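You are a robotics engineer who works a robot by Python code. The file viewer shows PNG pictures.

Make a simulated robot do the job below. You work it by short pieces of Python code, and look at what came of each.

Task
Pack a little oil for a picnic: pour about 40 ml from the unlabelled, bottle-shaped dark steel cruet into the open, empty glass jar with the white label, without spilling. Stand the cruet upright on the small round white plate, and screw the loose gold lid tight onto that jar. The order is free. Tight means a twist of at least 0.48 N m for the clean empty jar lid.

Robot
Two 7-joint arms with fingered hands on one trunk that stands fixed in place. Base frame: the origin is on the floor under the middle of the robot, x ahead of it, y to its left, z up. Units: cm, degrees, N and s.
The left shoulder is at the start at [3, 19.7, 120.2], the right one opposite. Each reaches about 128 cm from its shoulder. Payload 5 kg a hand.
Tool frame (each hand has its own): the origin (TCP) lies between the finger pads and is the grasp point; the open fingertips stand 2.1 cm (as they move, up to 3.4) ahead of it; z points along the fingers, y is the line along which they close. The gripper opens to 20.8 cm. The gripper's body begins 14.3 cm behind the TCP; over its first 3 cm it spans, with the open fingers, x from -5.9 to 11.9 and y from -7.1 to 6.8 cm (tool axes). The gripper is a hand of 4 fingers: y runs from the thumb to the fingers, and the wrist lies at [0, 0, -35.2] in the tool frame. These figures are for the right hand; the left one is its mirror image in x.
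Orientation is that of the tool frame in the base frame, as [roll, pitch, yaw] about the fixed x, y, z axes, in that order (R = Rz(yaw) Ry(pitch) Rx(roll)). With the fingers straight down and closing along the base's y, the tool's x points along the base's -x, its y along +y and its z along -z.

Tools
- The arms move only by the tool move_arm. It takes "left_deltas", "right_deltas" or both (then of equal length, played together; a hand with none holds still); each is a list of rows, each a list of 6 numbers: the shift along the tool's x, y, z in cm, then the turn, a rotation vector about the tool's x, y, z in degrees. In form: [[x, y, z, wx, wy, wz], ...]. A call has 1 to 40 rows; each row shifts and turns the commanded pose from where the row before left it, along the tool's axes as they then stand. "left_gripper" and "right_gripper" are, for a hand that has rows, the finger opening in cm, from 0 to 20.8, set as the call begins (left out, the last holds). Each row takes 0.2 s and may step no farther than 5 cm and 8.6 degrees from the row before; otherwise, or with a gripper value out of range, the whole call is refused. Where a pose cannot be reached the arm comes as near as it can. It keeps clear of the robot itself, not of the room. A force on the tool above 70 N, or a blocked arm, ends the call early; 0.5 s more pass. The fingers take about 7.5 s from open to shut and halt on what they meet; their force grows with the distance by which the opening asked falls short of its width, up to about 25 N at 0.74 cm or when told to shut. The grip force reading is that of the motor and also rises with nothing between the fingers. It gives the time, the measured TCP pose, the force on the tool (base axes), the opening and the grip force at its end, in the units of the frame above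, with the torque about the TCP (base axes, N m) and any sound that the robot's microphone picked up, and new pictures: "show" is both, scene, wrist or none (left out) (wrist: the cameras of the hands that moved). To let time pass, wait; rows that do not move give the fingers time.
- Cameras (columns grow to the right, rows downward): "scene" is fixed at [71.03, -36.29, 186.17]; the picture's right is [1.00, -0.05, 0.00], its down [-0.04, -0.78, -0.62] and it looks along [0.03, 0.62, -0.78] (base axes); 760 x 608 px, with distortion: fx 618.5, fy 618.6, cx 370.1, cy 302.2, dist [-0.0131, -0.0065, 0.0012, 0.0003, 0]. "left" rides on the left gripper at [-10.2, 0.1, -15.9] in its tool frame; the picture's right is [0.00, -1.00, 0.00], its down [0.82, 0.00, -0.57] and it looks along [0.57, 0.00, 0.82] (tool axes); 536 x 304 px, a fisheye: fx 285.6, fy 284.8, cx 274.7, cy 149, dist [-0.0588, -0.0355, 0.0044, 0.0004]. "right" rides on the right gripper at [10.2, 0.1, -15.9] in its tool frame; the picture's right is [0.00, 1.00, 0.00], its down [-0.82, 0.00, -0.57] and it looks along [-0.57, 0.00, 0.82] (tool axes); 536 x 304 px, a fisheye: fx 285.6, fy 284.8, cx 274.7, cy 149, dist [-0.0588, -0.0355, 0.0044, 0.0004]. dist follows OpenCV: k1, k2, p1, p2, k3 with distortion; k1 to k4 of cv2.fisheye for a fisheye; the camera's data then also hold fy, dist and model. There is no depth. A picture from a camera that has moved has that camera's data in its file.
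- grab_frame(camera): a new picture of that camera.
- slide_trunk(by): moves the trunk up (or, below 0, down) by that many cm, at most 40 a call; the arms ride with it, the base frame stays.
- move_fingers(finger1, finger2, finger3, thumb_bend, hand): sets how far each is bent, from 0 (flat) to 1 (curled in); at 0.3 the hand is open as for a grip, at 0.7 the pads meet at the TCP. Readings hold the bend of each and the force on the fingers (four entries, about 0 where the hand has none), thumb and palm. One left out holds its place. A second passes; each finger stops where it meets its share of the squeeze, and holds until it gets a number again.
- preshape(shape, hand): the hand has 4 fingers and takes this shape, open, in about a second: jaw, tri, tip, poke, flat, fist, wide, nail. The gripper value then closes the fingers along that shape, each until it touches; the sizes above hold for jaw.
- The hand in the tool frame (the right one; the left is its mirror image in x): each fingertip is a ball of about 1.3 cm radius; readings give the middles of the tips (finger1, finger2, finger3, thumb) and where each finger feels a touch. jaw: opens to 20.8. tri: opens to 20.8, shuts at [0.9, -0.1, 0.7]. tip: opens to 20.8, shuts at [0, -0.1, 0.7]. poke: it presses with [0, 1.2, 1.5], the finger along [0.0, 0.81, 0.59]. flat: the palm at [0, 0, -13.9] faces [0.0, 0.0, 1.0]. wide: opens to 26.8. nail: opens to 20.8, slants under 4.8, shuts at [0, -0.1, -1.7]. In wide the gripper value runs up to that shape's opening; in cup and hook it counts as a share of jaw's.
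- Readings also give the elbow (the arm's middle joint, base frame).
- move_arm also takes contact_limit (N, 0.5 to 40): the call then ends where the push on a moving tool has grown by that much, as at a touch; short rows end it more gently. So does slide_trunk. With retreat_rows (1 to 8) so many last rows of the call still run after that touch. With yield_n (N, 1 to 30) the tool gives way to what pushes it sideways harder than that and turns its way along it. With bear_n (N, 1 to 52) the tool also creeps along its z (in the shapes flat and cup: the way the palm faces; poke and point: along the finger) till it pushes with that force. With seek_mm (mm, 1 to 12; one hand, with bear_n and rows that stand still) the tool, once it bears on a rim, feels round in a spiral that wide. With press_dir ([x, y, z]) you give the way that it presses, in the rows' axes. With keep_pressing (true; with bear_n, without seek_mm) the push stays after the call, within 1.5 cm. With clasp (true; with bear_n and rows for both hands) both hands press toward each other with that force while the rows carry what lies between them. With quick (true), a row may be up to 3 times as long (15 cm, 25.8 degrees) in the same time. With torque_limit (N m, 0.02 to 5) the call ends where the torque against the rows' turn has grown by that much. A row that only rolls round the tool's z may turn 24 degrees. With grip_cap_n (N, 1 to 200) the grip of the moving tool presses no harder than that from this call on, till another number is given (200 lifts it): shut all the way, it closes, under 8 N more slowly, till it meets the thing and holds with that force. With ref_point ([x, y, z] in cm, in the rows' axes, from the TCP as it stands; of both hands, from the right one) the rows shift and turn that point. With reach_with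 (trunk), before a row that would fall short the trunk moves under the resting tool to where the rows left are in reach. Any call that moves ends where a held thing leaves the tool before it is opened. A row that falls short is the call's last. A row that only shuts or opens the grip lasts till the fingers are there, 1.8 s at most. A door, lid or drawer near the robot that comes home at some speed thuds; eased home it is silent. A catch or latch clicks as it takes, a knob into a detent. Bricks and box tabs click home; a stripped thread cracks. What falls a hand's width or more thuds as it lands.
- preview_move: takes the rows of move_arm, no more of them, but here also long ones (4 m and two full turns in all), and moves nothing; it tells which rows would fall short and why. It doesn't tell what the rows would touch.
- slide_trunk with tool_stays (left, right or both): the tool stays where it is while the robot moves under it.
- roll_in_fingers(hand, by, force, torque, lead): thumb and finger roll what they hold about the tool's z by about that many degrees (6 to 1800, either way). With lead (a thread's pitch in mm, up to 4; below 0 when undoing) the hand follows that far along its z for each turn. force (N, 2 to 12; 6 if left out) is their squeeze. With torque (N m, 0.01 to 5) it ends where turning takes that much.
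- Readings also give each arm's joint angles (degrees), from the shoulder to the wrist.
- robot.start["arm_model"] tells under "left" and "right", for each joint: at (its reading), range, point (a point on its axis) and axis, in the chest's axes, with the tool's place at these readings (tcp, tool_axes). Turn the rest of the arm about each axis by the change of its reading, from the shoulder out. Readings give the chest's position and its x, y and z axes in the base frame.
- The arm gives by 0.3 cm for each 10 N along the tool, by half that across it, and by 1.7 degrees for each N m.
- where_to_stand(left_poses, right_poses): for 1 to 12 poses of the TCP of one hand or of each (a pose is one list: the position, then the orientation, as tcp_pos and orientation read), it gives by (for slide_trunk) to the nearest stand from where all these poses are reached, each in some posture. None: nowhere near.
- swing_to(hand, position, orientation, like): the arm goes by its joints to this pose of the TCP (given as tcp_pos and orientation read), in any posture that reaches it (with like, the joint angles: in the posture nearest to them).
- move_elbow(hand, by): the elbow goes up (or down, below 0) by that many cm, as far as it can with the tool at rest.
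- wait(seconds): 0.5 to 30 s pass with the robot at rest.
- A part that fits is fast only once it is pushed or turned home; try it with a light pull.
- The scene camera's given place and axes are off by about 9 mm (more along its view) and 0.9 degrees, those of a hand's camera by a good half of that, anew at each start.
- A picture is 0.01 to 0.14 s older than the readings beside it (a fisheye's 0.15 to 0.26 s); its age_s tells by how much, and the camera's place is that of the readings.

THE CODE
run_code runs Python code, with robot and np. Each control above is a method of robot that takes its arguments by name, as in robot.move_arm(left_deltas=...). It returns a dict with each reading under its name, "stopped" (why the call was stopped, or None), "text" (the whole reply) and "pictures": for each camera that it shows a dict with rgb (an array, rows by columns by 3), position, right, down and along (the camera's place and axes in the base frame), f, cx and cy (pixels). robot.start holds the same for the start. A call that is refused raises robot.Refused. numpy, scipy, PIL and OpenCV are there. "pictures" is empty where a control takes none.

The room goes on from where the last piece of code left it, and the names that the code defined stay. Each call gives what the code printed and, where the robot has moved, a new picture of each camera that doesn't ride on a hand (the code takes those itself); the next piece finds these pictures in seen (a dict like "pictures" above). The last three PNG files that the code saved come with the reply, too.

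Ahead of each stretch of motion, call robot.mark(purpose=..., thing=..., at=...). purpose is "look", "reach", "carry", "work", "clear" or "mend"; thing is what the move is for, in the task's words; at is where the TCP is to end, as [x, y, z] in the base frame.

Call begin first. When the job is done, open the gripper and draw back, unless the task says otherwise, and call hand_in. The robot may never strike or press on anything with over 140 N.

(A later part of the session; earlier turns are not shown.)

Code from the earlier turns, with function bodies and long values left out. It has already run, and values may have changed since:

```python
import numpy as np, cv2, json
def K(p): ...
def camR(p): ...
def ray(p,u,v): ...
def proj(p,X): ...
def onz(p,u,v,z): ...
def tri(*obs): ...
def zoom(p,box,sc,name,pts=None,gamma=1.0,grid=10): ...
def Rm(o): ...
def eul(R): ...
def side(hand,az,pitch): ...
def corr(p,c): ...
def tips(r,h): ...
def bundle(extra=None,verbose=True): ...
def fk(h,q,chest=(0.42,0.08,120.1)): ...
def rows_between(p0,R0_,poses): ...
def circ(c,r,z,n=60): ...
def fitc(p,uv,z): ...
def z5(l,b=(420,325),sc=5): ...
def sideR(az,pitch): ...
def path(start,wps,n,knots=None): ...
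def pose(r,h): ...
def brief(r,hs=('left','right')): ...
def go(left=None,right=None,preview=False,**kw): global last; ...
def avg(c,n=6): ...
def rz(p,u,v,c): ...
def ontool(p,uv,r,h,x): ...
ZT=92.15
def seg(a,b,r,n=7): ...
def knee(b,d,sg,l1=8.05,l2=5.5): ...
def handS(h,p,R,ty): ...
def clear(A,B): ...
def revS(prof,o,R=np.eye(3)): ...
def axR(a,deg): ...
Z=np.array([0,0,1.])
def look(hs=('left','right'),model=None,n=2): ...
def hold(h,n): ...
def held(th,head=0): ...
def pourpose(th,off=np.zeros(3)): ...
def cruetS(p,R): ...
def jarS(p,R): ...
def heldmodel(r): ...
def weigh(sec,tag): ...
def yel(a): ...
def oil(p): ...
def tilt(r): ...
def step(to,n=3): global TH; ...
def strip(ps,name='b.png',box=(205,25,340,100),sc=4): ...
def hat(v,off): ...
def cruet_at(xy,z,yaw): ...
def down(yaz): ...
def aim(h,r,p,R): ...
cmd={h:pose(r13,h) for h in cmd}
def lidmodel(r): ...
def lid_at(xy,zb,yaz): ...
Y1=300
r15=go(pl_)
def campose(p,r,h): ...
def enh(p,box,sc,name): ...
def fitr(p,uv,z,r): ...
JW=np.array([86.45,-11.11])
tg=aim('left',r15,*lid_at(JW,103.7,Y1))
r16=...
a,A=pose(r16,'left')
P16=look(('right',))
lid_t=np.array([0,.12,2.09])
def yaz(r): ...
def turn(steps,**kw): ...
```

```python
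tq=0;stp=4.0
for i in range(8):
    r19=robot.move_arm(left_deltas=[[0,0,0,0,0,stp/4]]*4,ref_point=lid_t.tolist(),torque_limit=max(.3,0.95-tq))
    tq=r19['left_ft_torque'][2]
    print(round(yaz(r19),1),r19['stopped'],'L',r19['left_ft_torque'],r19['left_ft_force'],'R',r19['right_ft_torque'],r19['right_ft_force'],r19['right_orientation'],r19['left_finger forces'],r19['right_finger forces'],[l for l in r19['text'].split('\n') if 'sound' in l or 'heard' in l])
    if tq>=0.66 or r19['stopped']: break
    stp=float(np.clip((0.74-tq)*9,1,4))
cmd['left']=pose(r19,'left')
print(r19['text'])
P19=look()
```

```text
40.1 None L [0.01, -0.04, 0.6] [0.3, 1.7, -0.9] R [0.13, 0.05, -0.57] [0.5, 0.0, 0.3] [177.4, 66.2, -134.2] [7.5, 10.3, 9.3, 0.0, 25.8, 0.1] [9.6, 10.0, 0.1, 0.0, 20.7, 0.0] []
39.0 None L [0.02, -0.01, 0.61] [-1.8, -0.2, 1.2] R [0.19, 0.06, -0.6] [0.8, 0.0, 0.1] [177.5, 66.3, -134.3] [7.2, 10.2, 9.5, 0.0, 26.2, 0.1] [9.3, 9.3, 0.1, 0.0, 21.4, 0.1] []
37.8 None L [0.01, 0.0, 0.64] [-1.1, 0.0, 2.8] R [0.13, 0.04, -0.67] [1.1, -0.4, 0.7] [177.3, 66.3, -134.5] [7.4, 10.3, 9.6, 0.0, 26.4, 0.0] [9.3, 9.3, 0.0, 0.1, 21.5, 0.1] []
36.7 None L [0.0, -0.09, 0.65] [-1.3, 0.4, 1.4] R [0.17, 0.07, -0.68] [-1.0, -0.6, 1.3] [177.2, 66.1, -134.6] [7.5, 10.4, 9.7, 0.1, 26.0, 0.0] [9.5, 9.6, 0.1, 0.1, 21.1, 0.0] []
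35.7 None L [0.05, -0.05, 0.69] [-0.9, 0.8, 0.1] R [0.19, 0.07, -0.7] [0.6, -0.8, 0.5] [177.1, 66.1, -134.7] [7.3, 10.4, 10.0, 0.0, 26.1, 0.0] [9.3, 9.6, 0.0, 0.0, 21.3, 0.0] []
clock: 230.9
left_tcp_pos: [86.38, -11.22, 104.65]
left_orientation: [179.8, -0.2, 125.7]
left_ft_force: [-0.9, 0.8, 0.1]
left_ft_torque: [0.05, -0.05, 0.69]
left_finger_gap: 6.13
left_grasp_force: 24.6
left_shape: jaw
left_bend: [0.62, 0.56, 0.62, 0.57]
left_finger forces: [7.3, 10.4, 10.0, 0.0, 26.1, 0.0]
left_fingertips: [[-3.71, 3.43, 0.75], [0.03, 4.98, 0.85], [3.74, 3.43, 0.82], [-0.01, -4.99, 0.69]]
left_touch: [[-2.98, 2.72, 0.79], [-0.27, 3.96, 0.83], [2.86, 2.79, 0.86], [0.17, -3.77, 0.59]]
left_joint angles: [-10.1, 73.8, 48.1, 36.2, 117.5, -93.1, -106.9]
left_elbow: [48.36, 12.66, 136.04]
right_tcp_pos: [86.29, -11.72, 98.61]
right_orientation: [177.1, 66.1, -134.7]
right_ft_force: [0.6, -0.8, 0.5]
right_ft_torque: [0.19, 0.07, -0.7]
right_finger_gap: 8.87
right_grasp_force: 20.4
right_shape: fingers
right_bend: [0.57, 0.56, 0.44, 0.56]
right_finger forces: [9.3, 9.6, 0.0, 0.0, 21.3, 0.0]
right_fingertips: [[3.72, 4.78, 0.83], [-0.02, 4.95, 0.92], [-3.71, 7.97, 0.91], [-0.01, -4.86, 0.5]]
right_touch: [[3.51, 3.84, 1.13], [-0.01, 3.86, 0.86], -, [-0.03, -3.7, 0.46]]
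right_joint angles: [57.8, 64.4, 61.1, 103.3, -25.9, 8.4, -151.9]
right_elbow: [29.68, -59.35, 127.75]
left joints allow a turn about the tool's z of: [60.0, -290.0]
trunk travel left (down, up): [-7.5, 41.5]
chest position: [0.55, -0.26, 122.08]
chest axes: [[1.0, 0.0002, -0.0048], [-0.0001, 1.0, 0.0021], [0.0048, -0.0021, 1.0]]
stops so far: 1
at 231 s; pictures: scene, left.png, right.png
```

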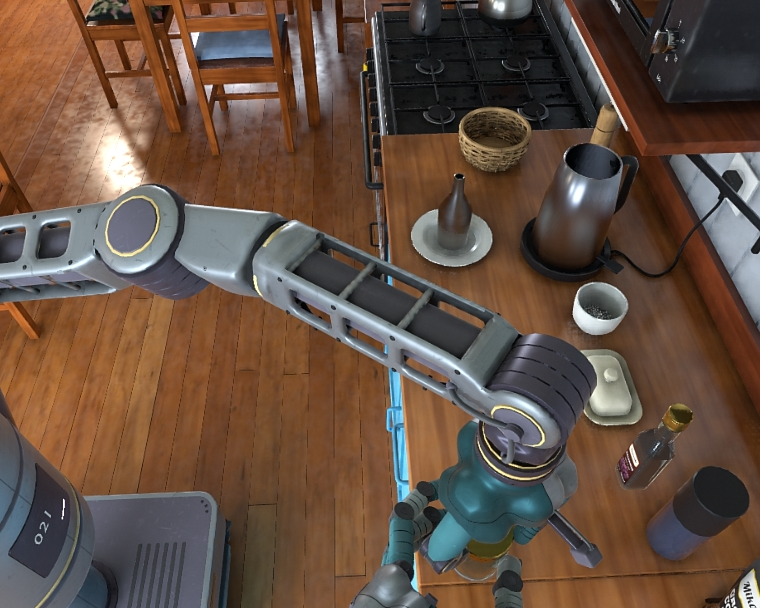

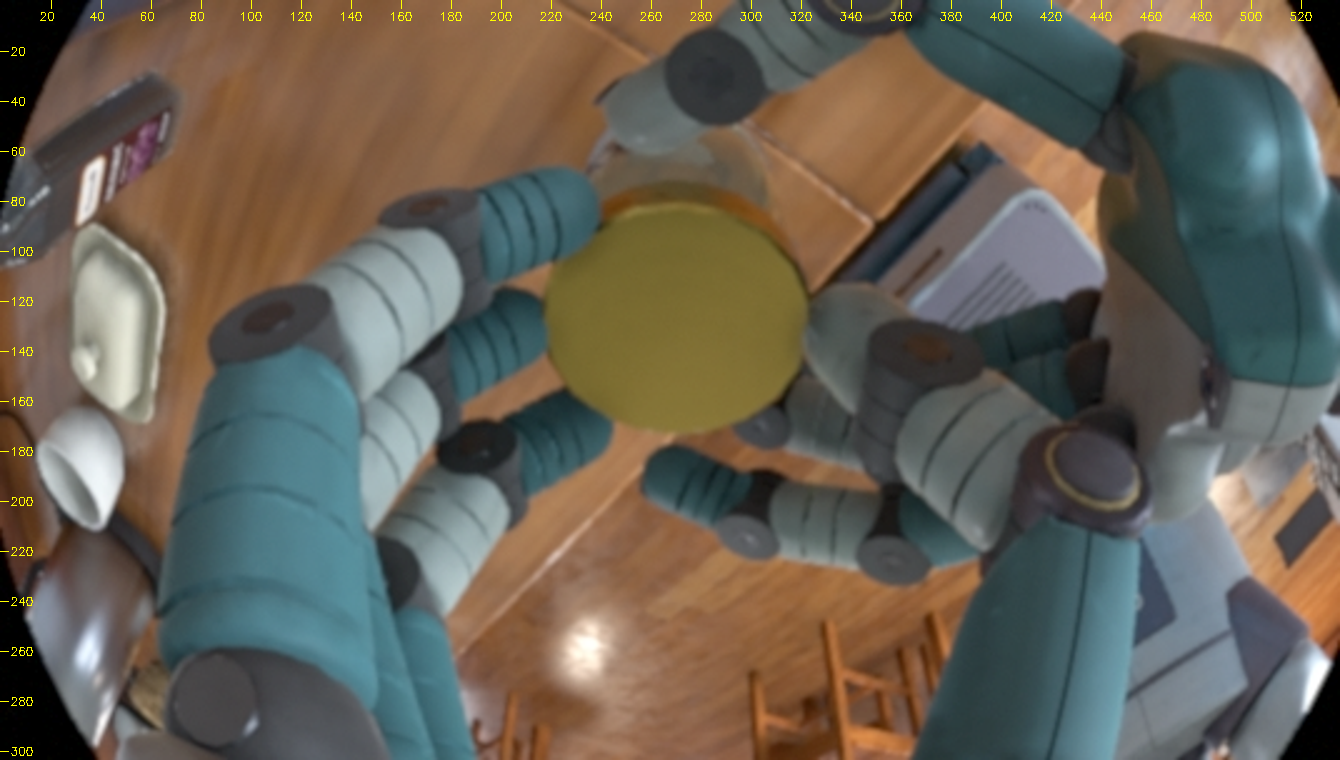

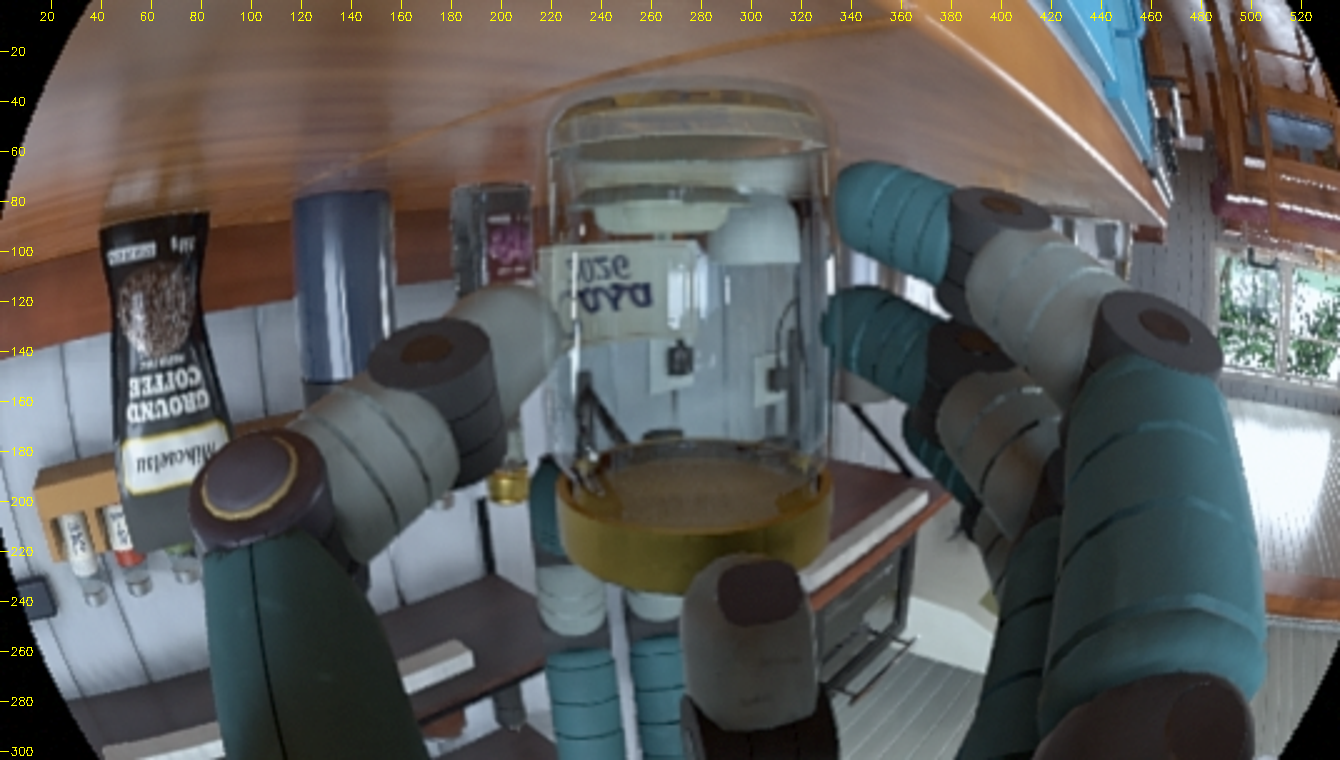

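```python
r20=robot.move_arm(left_deltas=[[0,0,-.1,0,0,-.7]]*3+[[0]*6]*3,ref_point=lid_t.tolist());brief(r20)
cmd['left']=pose(r20,'left')
a,A=pose(r20,'left');b,B=pose(r20,'right');H2=handS('right',b,B,[4.78,4.9,8,4.9])
for dz in (0,1,3,6,9): print(dz,round(clear(handS('left',a+dz*Z,A,[6,6,6,6.3]),H2),2))
P20=look(('right',))
```

```text
t 232.2 stopped: None {"left joints allow a turn about the tool's z of": [60.0, -280.0], 'trunk travel left (down, up)': [-7.5, 41.5], 'chest position': [0.59, -0.25, 122.08], 'stops so far': 1}
left {'tcp_pos': [86.34, -11.1, 104.76], 'orientation': [180.0, -0.2, 127.1], 'ft_force': [-0.7, 1.5, -6.1], 'mean force': [-1.23, 1.05, -5.4], 'ft_torque': [-0.04, -0.02, 0.41], 'finger_gap': 6.13, 'grasp_force': 25.2, 'shape': 'jaw', 'bend': [0.62, 0.56, 0.62, 0.57], 'finger forces': [7.4, 9.9, 9.1, 0.0, 24.5, 0.0], 'fingertips': [[-3.71, 3.43, 0.75], [0.03, 4.98, 0.85], [3.74, 3.43, 0.82], [-0.01, -4.99, 0.69]], 'touch': [[-2.99, 2.75, 0.81], [-0.1, 4.0, 0.81], [2.74, 2.81, 0.74], [0.16, -3.75, 0.61]], 'joint angles': [-10.2, 73.8, 48.0, 36.1, 117.5, -93.2, -105.7], 'elbow': [48.66, 12.83, 135.93]}
right {'tcp_pos': [86.3, -11.7, 98.66], 'orientation': [177.3, 66.1, -134.1], 'ft_force': [0.7, -1.0, 2.4], 'mean force': [1.05, -1.14, 3.17], 'ft_torque': [0.13, 0.11, -0.4], 'finger_gap': 8.87, 'grasp_force': 19.8, 'shape': 'fingers', 'bend': [0.57, 0.56, 0.44, 0.56], 'finger forces': [9.4, 9.4, 0.0, 0.1, 21.3, 0.0], 'fingertips': [[3.72, 4.78, 0.83], [-0.02, 4.95, 0.92], [-3.71, 7.97, 0.91], [-0.01, -4.86, 0.5]], 'touch': [[3.46, 3.79, 1.17], [-0.01, 3.9, 0.86], None, [-0.01, -3.73, 0.5]], 'joint angles': [57.9, 64.6, 61.3, 103.0, -25.9, 9.3, -152.2], 'elbow': [29.64, -59.1, 127.66]}
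0 1.92
1 2.29
3 3.02
6 3.81
9 4.81
at 232 s; pictures: scene, right.png
```

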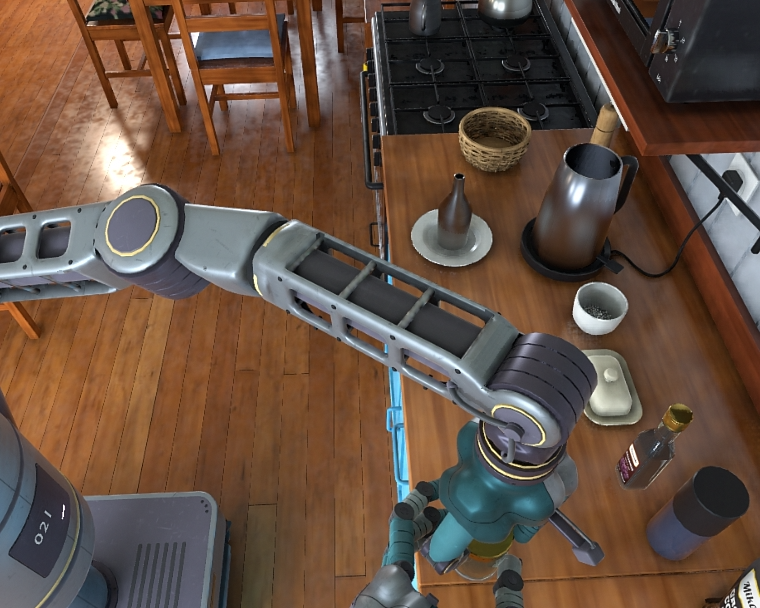

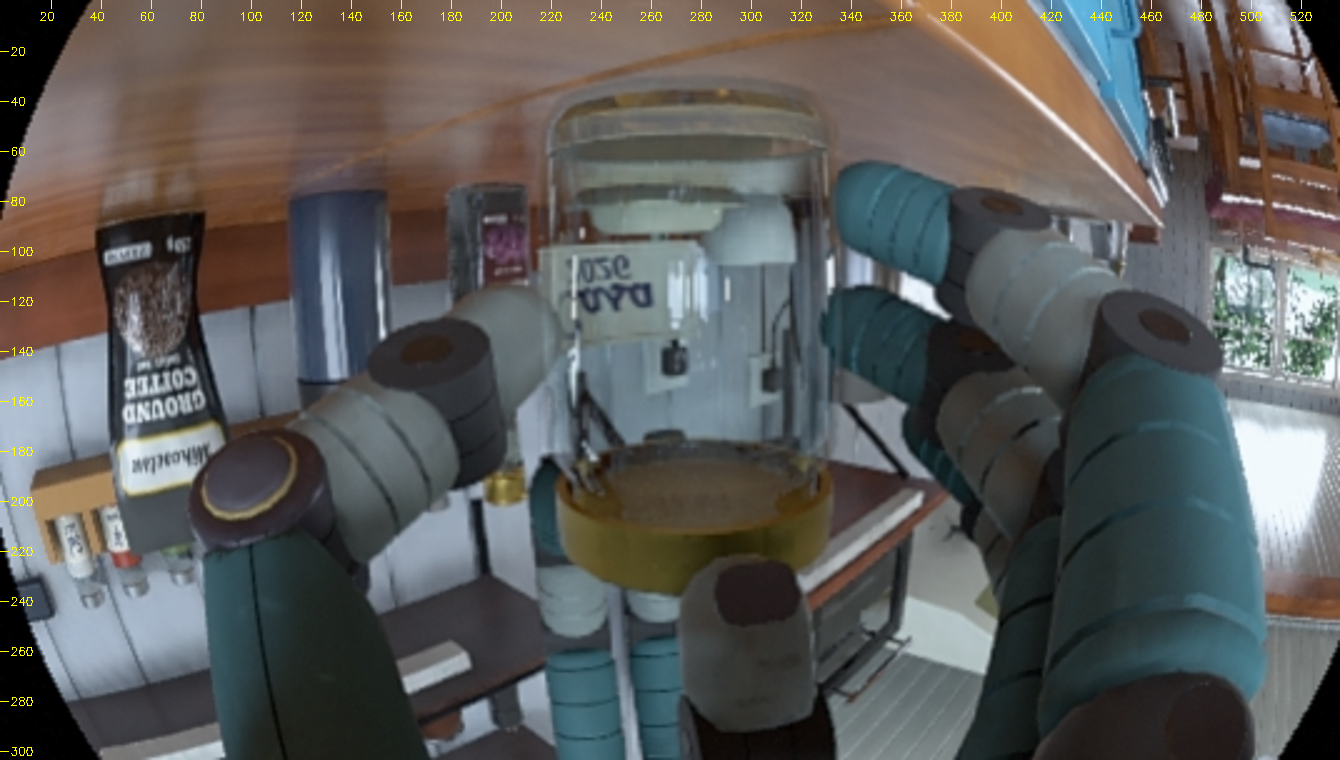

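```python
END_L=np.array([74,20,118.])
robot.mark(purpose='clear',thing='gold lid on the jar',at=END_L.tolist())
r21=robot.move_arm(left_deltas=[[0]*6]*8,left_gripper=9.8);brief(r21)
cmd={h:pose(r21,h) for h in cmd}
a,A=cmd['left'];b,B=cmd['right']
pl_=path(cmd['left'],[(a+[0,.3,3.3],A),(a+[-.5,9,7],A),(END_L,A)],18,knots=[0,.2,.48,1])
JJ=revS([(0,3.9),(12.1,3.9)],np.array([86.45,-11.1,ZT]));H2=handS('right',b,B,[4.78,4.9,8,4.9])
print([(round(clear(handS('left',p,R,[6.15,6.15,6.15,6.4]),H2),1),round(clear(handS('left',p,R,[6.15,6.15,6.15,6.4]),JJ),1)) for p,R in pl_[:12]])
go(pl_,preview=True)
```

```text
t 235.9 stopped: None {"left joints allow a turn about the tool's z of": [60.0, -280.0], 'trunk travel left (down, up)': [-7.5, 41.5], 'chest position': [0.56, -0.24, 122.08], 'stops so far': 1}
left {'tcp_pos': [86.35, -11.06, 104.71], 'orientation': [179.9, -0.5, 126.9], 'ft_force': [-0.4, 0.2, 0.4], 'mean force': [-0.39, 0.41, -0.21], 'ft_torque': [0.0, -0.01, 0.01], 'finger_gap': 9.85, 'grasp_force': 0.1, 'shape': 'jaw', 'bend': [0.51, 0.51, 0.51, 0.51], 'finger forces': [0.2, 0.0, 0.1, 0.0, 0.0, 0.0], 'fingertips': [[-3.69, 6.11, 0.76], [-0.05, 6.23, 0.88], [3.61, 6.26, 0.87], [-0.01, -6.56, 0.63]], 'joint angles': [-10.3, 74.0, 48.0, 35.8, 117.5, -93.4, -105.9], 'elbow': [48.57, 12.59, 135.95]}
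right {'tcp_pos': [86.18, -11.63, 98.44], 'orientation': [177.6, 66.1, -133.1], 'ft_force': [1.3, 0.1, 0.8], 'mean force': [1.12, -0.58, 1.67], 'ft_torque': [0.06, 0.1, 0.0], 'finger_gap': 8.87, 'grasp_force': 20.3, 'shape': 'fingers', 'bend': [0.57, 0.56, 0.44, 0.56], 'finger forces': [10.1, 9.8, 0.0, 0.1, 20.7, 0.0], 'fingertips': [[3.72, 4.78, 0.83], [-0.02, 4.95, 0.92], [-3.71, 7.97, 0.91], [-0.01, -4.86, 0.5]], 'touch': [[3.5, 3.81, 1.13], [0.05, 3.97, 0.87], None, [0.03, -3.72, 0.54]], 'joint angles': [57.9, 64.9, 61.6, 102.5, -26.1, 10.3, -152.6], 'elbow': [29.62, -59.2, 127.59]}
[(np.float64(2.1), np.float64(0.9)), (np.float64(2.4), np.float64(1.0)), (np.float64(2.7), np.float64(1.3)), (np.float64(3.0), np.float64(1.9)), (np.float64(3.1), np.float64(2.6)), (np.float64(3.3), np.float64(3.1)), (np.float64(3.7), np.float64(3.9)), (np.float64(4.3), np.float64(5.1)), (np.float64(5.5), np.float64(6.9)), (np.float64(7.4), np.float64(9.1)), (np.float64(9.7), np.float64(11.9)), (np.float64(12.3), np.float64(15.0))]
left_deltas max step 3.42 0.0
every row is in reach
left fingertips at the last pose, as now bent (base frame): [[80.9, 20.7, 117.2], [78.8, 23.7, 117.1], [76.5, 26.7, 117.2], [68.6, 16.1, 117.3]]
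at 236 s; pictures: scene
```

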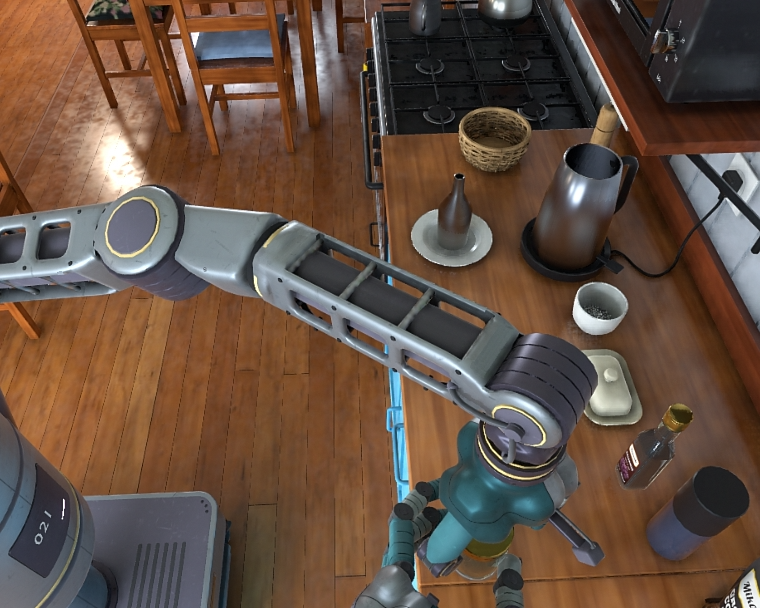

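```python
END_L=np.array([68,20,118.]);robot.mark(purpose='clear',thing='gold lid on the jar',at=END_L.tolist())
pl_=path(cmd['left'],[(a+[0,.3,3.3],A),(a+[-.5,9,7],A),(END_L,A)],18,knots=[0,.2,.46,1])
r22=go(pl_);brief(r22)
if not r22['stopped']:
    b,B=cmd['right'];home=np.array([101.0,-3.7,b[2]]);d=home-b
    robot.mark(purpose='carry',thing='closed jar back to its place on the counter',at=home.tolist())
    r23=go(right=path(cmd['right'],[(b+1.5*Z+.08*d,B),(b+2.2*Z+.5*d,B),(b+1.6*Z+.93*d,B),(home+.6*Z,B)],14,knots=[0,.2,.5,.8,1]));brief(r23,('right',))
    P23=look(('right',))
```

```text
t 240.0 stopped: None {"left joints allow a turn about the tool's z of": [80.0, -300.0], 'trunk travel left (down, up)': [-7.5, 41.5], 'chest position': [0.49, 0.02, 122.02], 'stops so far': 1}
left {'tcp_pos': [67.9, 19.87, 117.94], 'orientation': [179.8, 0.3, 126.8], 'ft_force': [0.1, -0.5, 0.5], 'ft_torque': [-0.04, 0.03, 0.02], 'finger_gap': 9.85, 'grasp_force': 0.0, 'shape': 'jaw', 'bend': [0.51, 0.51, 0.51, 0.51], 'finger forces': [0.1, 0.0, 0.0, 0.1, 0.0, 0.0], 'fingertips': [[-3.69, 6.11, 0.76], [-0.05, 6.23, 0.88], [3.61, 6.26, 0.87], [-0.01, -6.56, 0.63]], 'joint angles': [31.9, 35.0, 61.6, 89.9, 131.8, -85.4, -106.1], 'elbow': [29.65, 44.06, 153.72]}
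right {'tcp_pos': [86.16, -11.54, 98.63], 'orientation': [177.7, 66.1, -133.0], 'ft_force': [-0.8, -1.6, 1.4], 'ft_torque': [0.02, 0.14, 0.0], 'finger_gap': 8.87, 'grasp_force': 20.7, 'shape': 'fingers', 'bend': [0.57, 0.56, 0.44, 0.56], 'finger forces': [10.7, 9.9, 0.0, 0.0, 20.5, 0.0], 'fingertips': [[3.71, 4.66, 0.85], [-0.02, 4.95, 0.92], [-3.71, 7.97, 0.91], [-0.01, -4.86, 0.5]], 'touch': [[3.46, 3.84, 1.14], [-0.01, 3.87, 0.93], None, [0.03, -3.7, 0.41]], 'joint angles': [57.9, 65.1, 61.7, 102.2, -26.2, 10.6, -152.7], 'elbow': [29.7, -59.35, 127.09]}
t 243.1 stopped: None {"right joints allow a turn about the tool's z of": [360.0, -50.0], 'trunk travel left (down, up)': [-7.5, 41.5], 'chest position': [0.56, -0.0, 122.06], 'stops so far': 1}
right {'tcp_pos': [101.04, -3.68, 99.01], 'orientation': [178.0, 66.1, -132.7], 'ft_force': [-0.4, 0.2, -2.3], 'ft_torque': [-0.05, 0.05, -0.02], 'finger_gap': 8.86, 'grasp_force': 19.9, 'shape': 'fingers', 'bend': [0.57, 0.56, 0.44, 0.56], 'finger forces': [9.9, 10.2, 0.1, 0.0, 20.1, 0.0], 'fingertips': [[3.65, 4.69, 0.87], [-0.02, 4.95, 0.92], [-3.71, 7.97, 0.91], [-0.01, -4.86, 0.5]], 'touch': [[3.4, 3.81, 1.08], [-0.06, 3.91, 0.92], None, [-0.02, -3.72, 0.54]], 'joint angles': [39.4, 73.8, 60.1, 77.1, -31.3, 17.8, -146.6], 'elbow': [41.43, -48.53, 123.81]}
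at 243 s; pictures: scene, right.png
```

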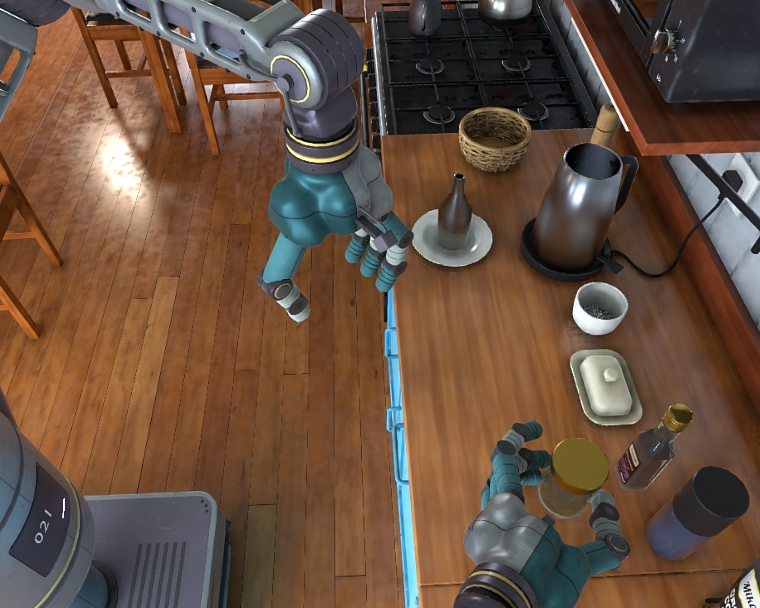

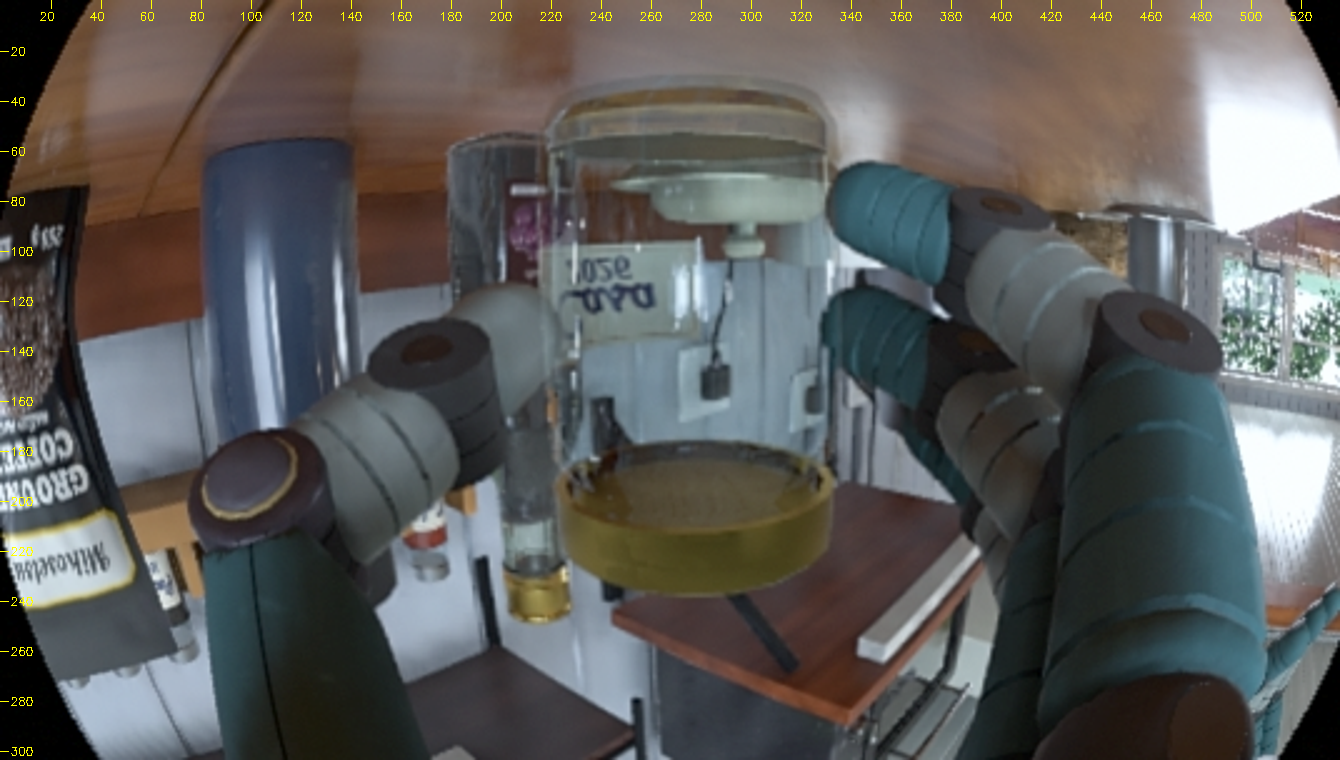

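```python
b,B=cmd['right']
r24=go(right=[(b-z*Z,B) for z in (.2,.35,.47,.56,.62,.62,.62)],contact_limit=6);brief(r24,('right',))
if r24['stopped'] or r24['right_ft_force'][2]>-1.5 or r24['right_tcp_pos'][2]<98.56:
    b,B=cmd['right'];END_R=np.array([76,-26,116.])
    robot.mark(purpose='clear',thing='closed jar on the counter',at=END_R.tolist())
    r25=robot.move_fingers(finger1=.47,finger2=.47,thumb_bend=.47,hand='right');brief(r25,('right',))
    if max(r25['right_finger forces'])<1 and min(abs(t[1]) for t in r25['right_fingertips'])>6:
        r26=go(right=path(cmd['right'],[(b-9*B[:,2],B),(END_R,B)],15));brief(r26)
        P26=look(('right',));zoom(P26['scene'],(380,140,760,608),2.6,'a.png',grid=0)
```

```text
t 244.7 stopped: None {"right joints allow a turn about the tool's z of": [360.0, -50.0], 'trunk travel left (down, up)': [-7.5, 41.5], 'chest position': [0.55, -0.0, 122.06], 'stops so far': 1}
right {'tcp_pos': [100.91, -3.57, 98.52], 'orientation': [178.0, 66.2, -132.8], 'ft_force': [0.0, 0.5, -1.2], 'mean force': [0.14, -0.33, -1.21], 'ft_torque': [0.02, 0.08, 0.0], 'finger_gap': 8.86, 'grasp_force': 20.5, 'shape': 'fingers', 'bend': [0.57, 0.56, 0.44, 0.56], 'finger forces': [10.4, 10.1, 0.1, 0.0, 20.3, 0.0], 'fingertips': [[3.64, 4.79, 0.82], [-0.02, 4.95, 0.92], [-3.71, 7.97, 0.91], [-0.01, -4.86, 0.5]], 'touch': [[3.52, 3.85, 1.18], [0.0, 3.92, 0.98], None, [-0.02, -3.64, 0.5]], 'joint angles': [39.4, 74.3, 60.1, 77.0, -31.5, 17.7, -146.8], 'elbow': [41.49, -48.37, 123.59]}
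t 245.8 stopped: None {'trunk travel left (down, up)': [-7.5, 41.5], 'chest position': [0.54, -0.0, 122.06], 'stops so far': 1}
right {'tcp_pos': [100.9, -3.59, 98.53], 'orientation': [178.0, 66.1, -132.8], 'ft_force': [0.0, 0.2, -0.2], 'mean force': [-0.24, -0.19, -0.07], 'ft_torque': [-0.01, 0.0, -0.03], 'finger_gap': 13.69, 'grasp_force': 0.0, 'shape': 'fingers', 'bend': [0.47, 0.47, 0.38, 0.47], 'finger forces': [0.0, 0.0, 0.1, 0.0, 0.0, 0.1], 'fingertips': [[3.71, 7.15, 0.95], [0.05, 7.21, 0.93], [-3.71, 9.59, 0.77], [0.04, -7.52, 0.47]], 'joint angles': [39.4, 74.3, 60.1, 76.9, -31.5, 17.8, -146.8], 'elbow': [41.49, -48.37, 123.59]}
t 249.9 stopped: None {"right joints allow a turn about the tool's z of": [360.0, -60.0], 'trunk travel left (down, up)': [-7.5, 41.5], 'chest position': [0.5, -0.21, 121.86], 'stops so far': 1}
left {'tcp_pos': [67.79, 19.81, 117.83], 'orientation': [-179.9, 0.0, 127.0], 'ft_force': [0.7, -1.0, -0.2], 'ft_torque': [-0.01, 0.01, -0.01], 'finger_gap': 9.85, 'grasp_force': 0.1, 'shape': 'jaw', 'bend': [0.51, 0.51, 0.51, 0.51], 'finger forces': [0.1, 0.0, 0.0, 0.0, 0.0, 0.0], 'fingertips': [[-3.69, 6.11, 0.76], [-0.05, 6.23, 0.88], [3.61, 6.26, 0.87], [-0.01, -6.56, 0.63]], 'joint angles': [31.5, 35.3, 61.3, 89.4, 131.7, -86.0, -106.1], 'elbow': [29.73, 44.28, 153.5]}
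right {'tcp_pos': [75.92, -25.93, 116.33], 'orientation': [177.9, 66.1, -132.8], 'ft_force': [0.9, 0.4, -0.4], 'ft_torque': [-0.03, 0.02, -0.03], 'finger_gap': 13.72, 'grasp_force': 0.1, 'shape': 'fingers', 'bend': [0.47, 0.47, 0.38, 0.47], 'finger forces': [0.0, 0.1, 0.0, 0.0, 0.0, 0.0], 'fingertips': [[3.71, 7.15, 0.95], [0.01, 7.33, 0.9], [-3.71, 9.59, 0.77], [0.04, -7.52, 0.47]], 'joint angles': [81.7, 53.8, 84.8, 109.0, -22.8, 28.8, -148.5], 'elbow': [12.87, -64.61, 135.39]}
at 250 s; pictures: scene, right.png, a.png
```

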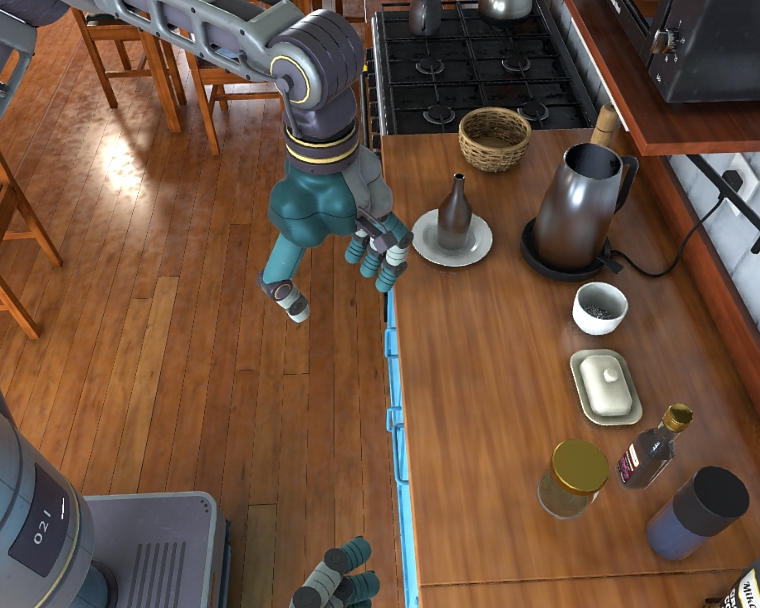

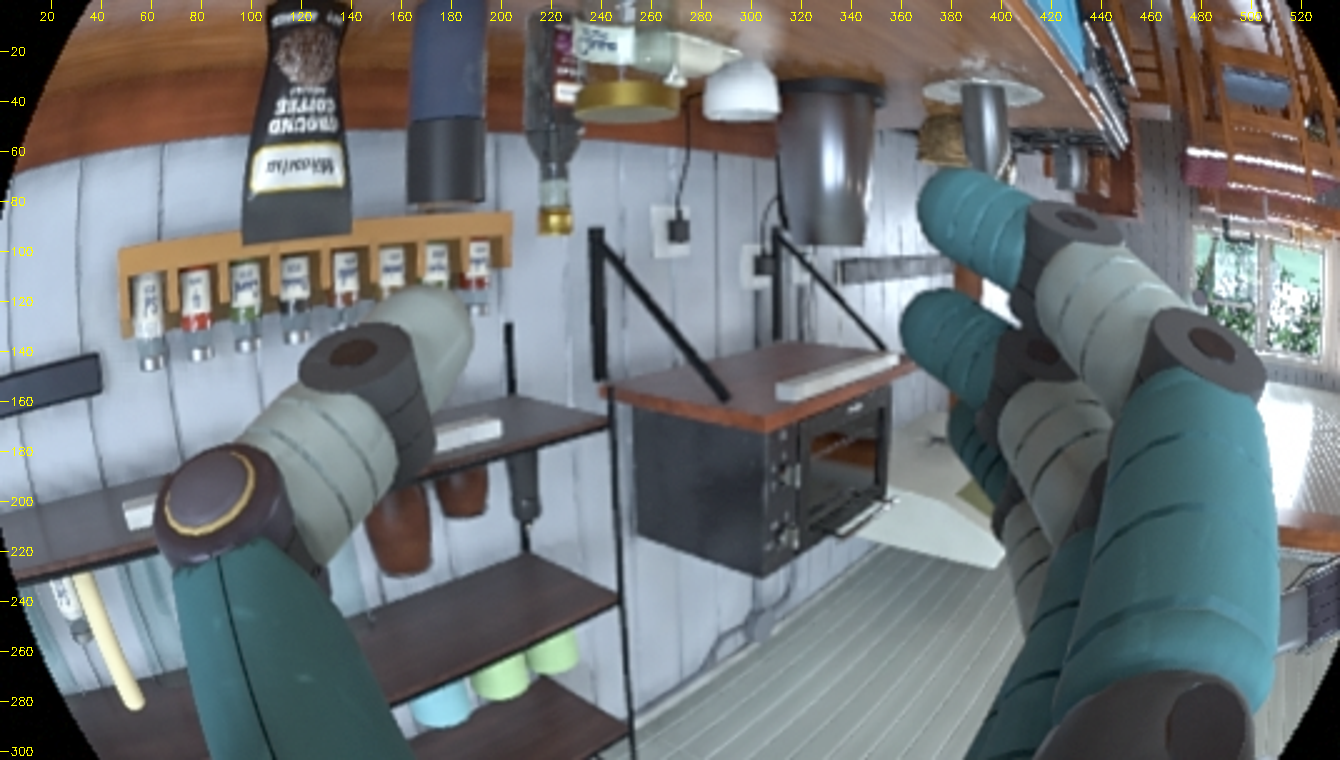

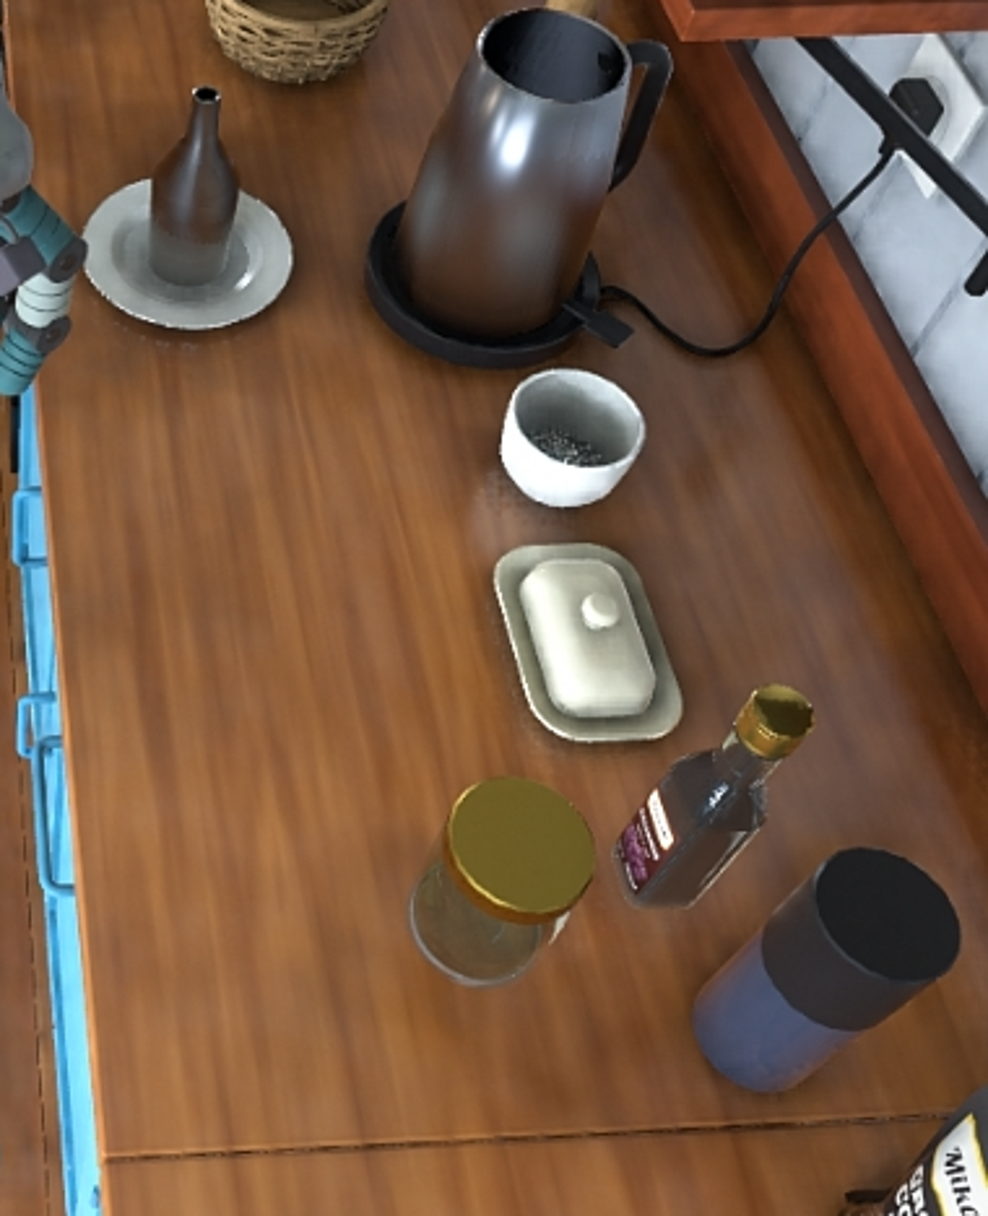

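Request:
hand_in()

```text
Handed in.
```

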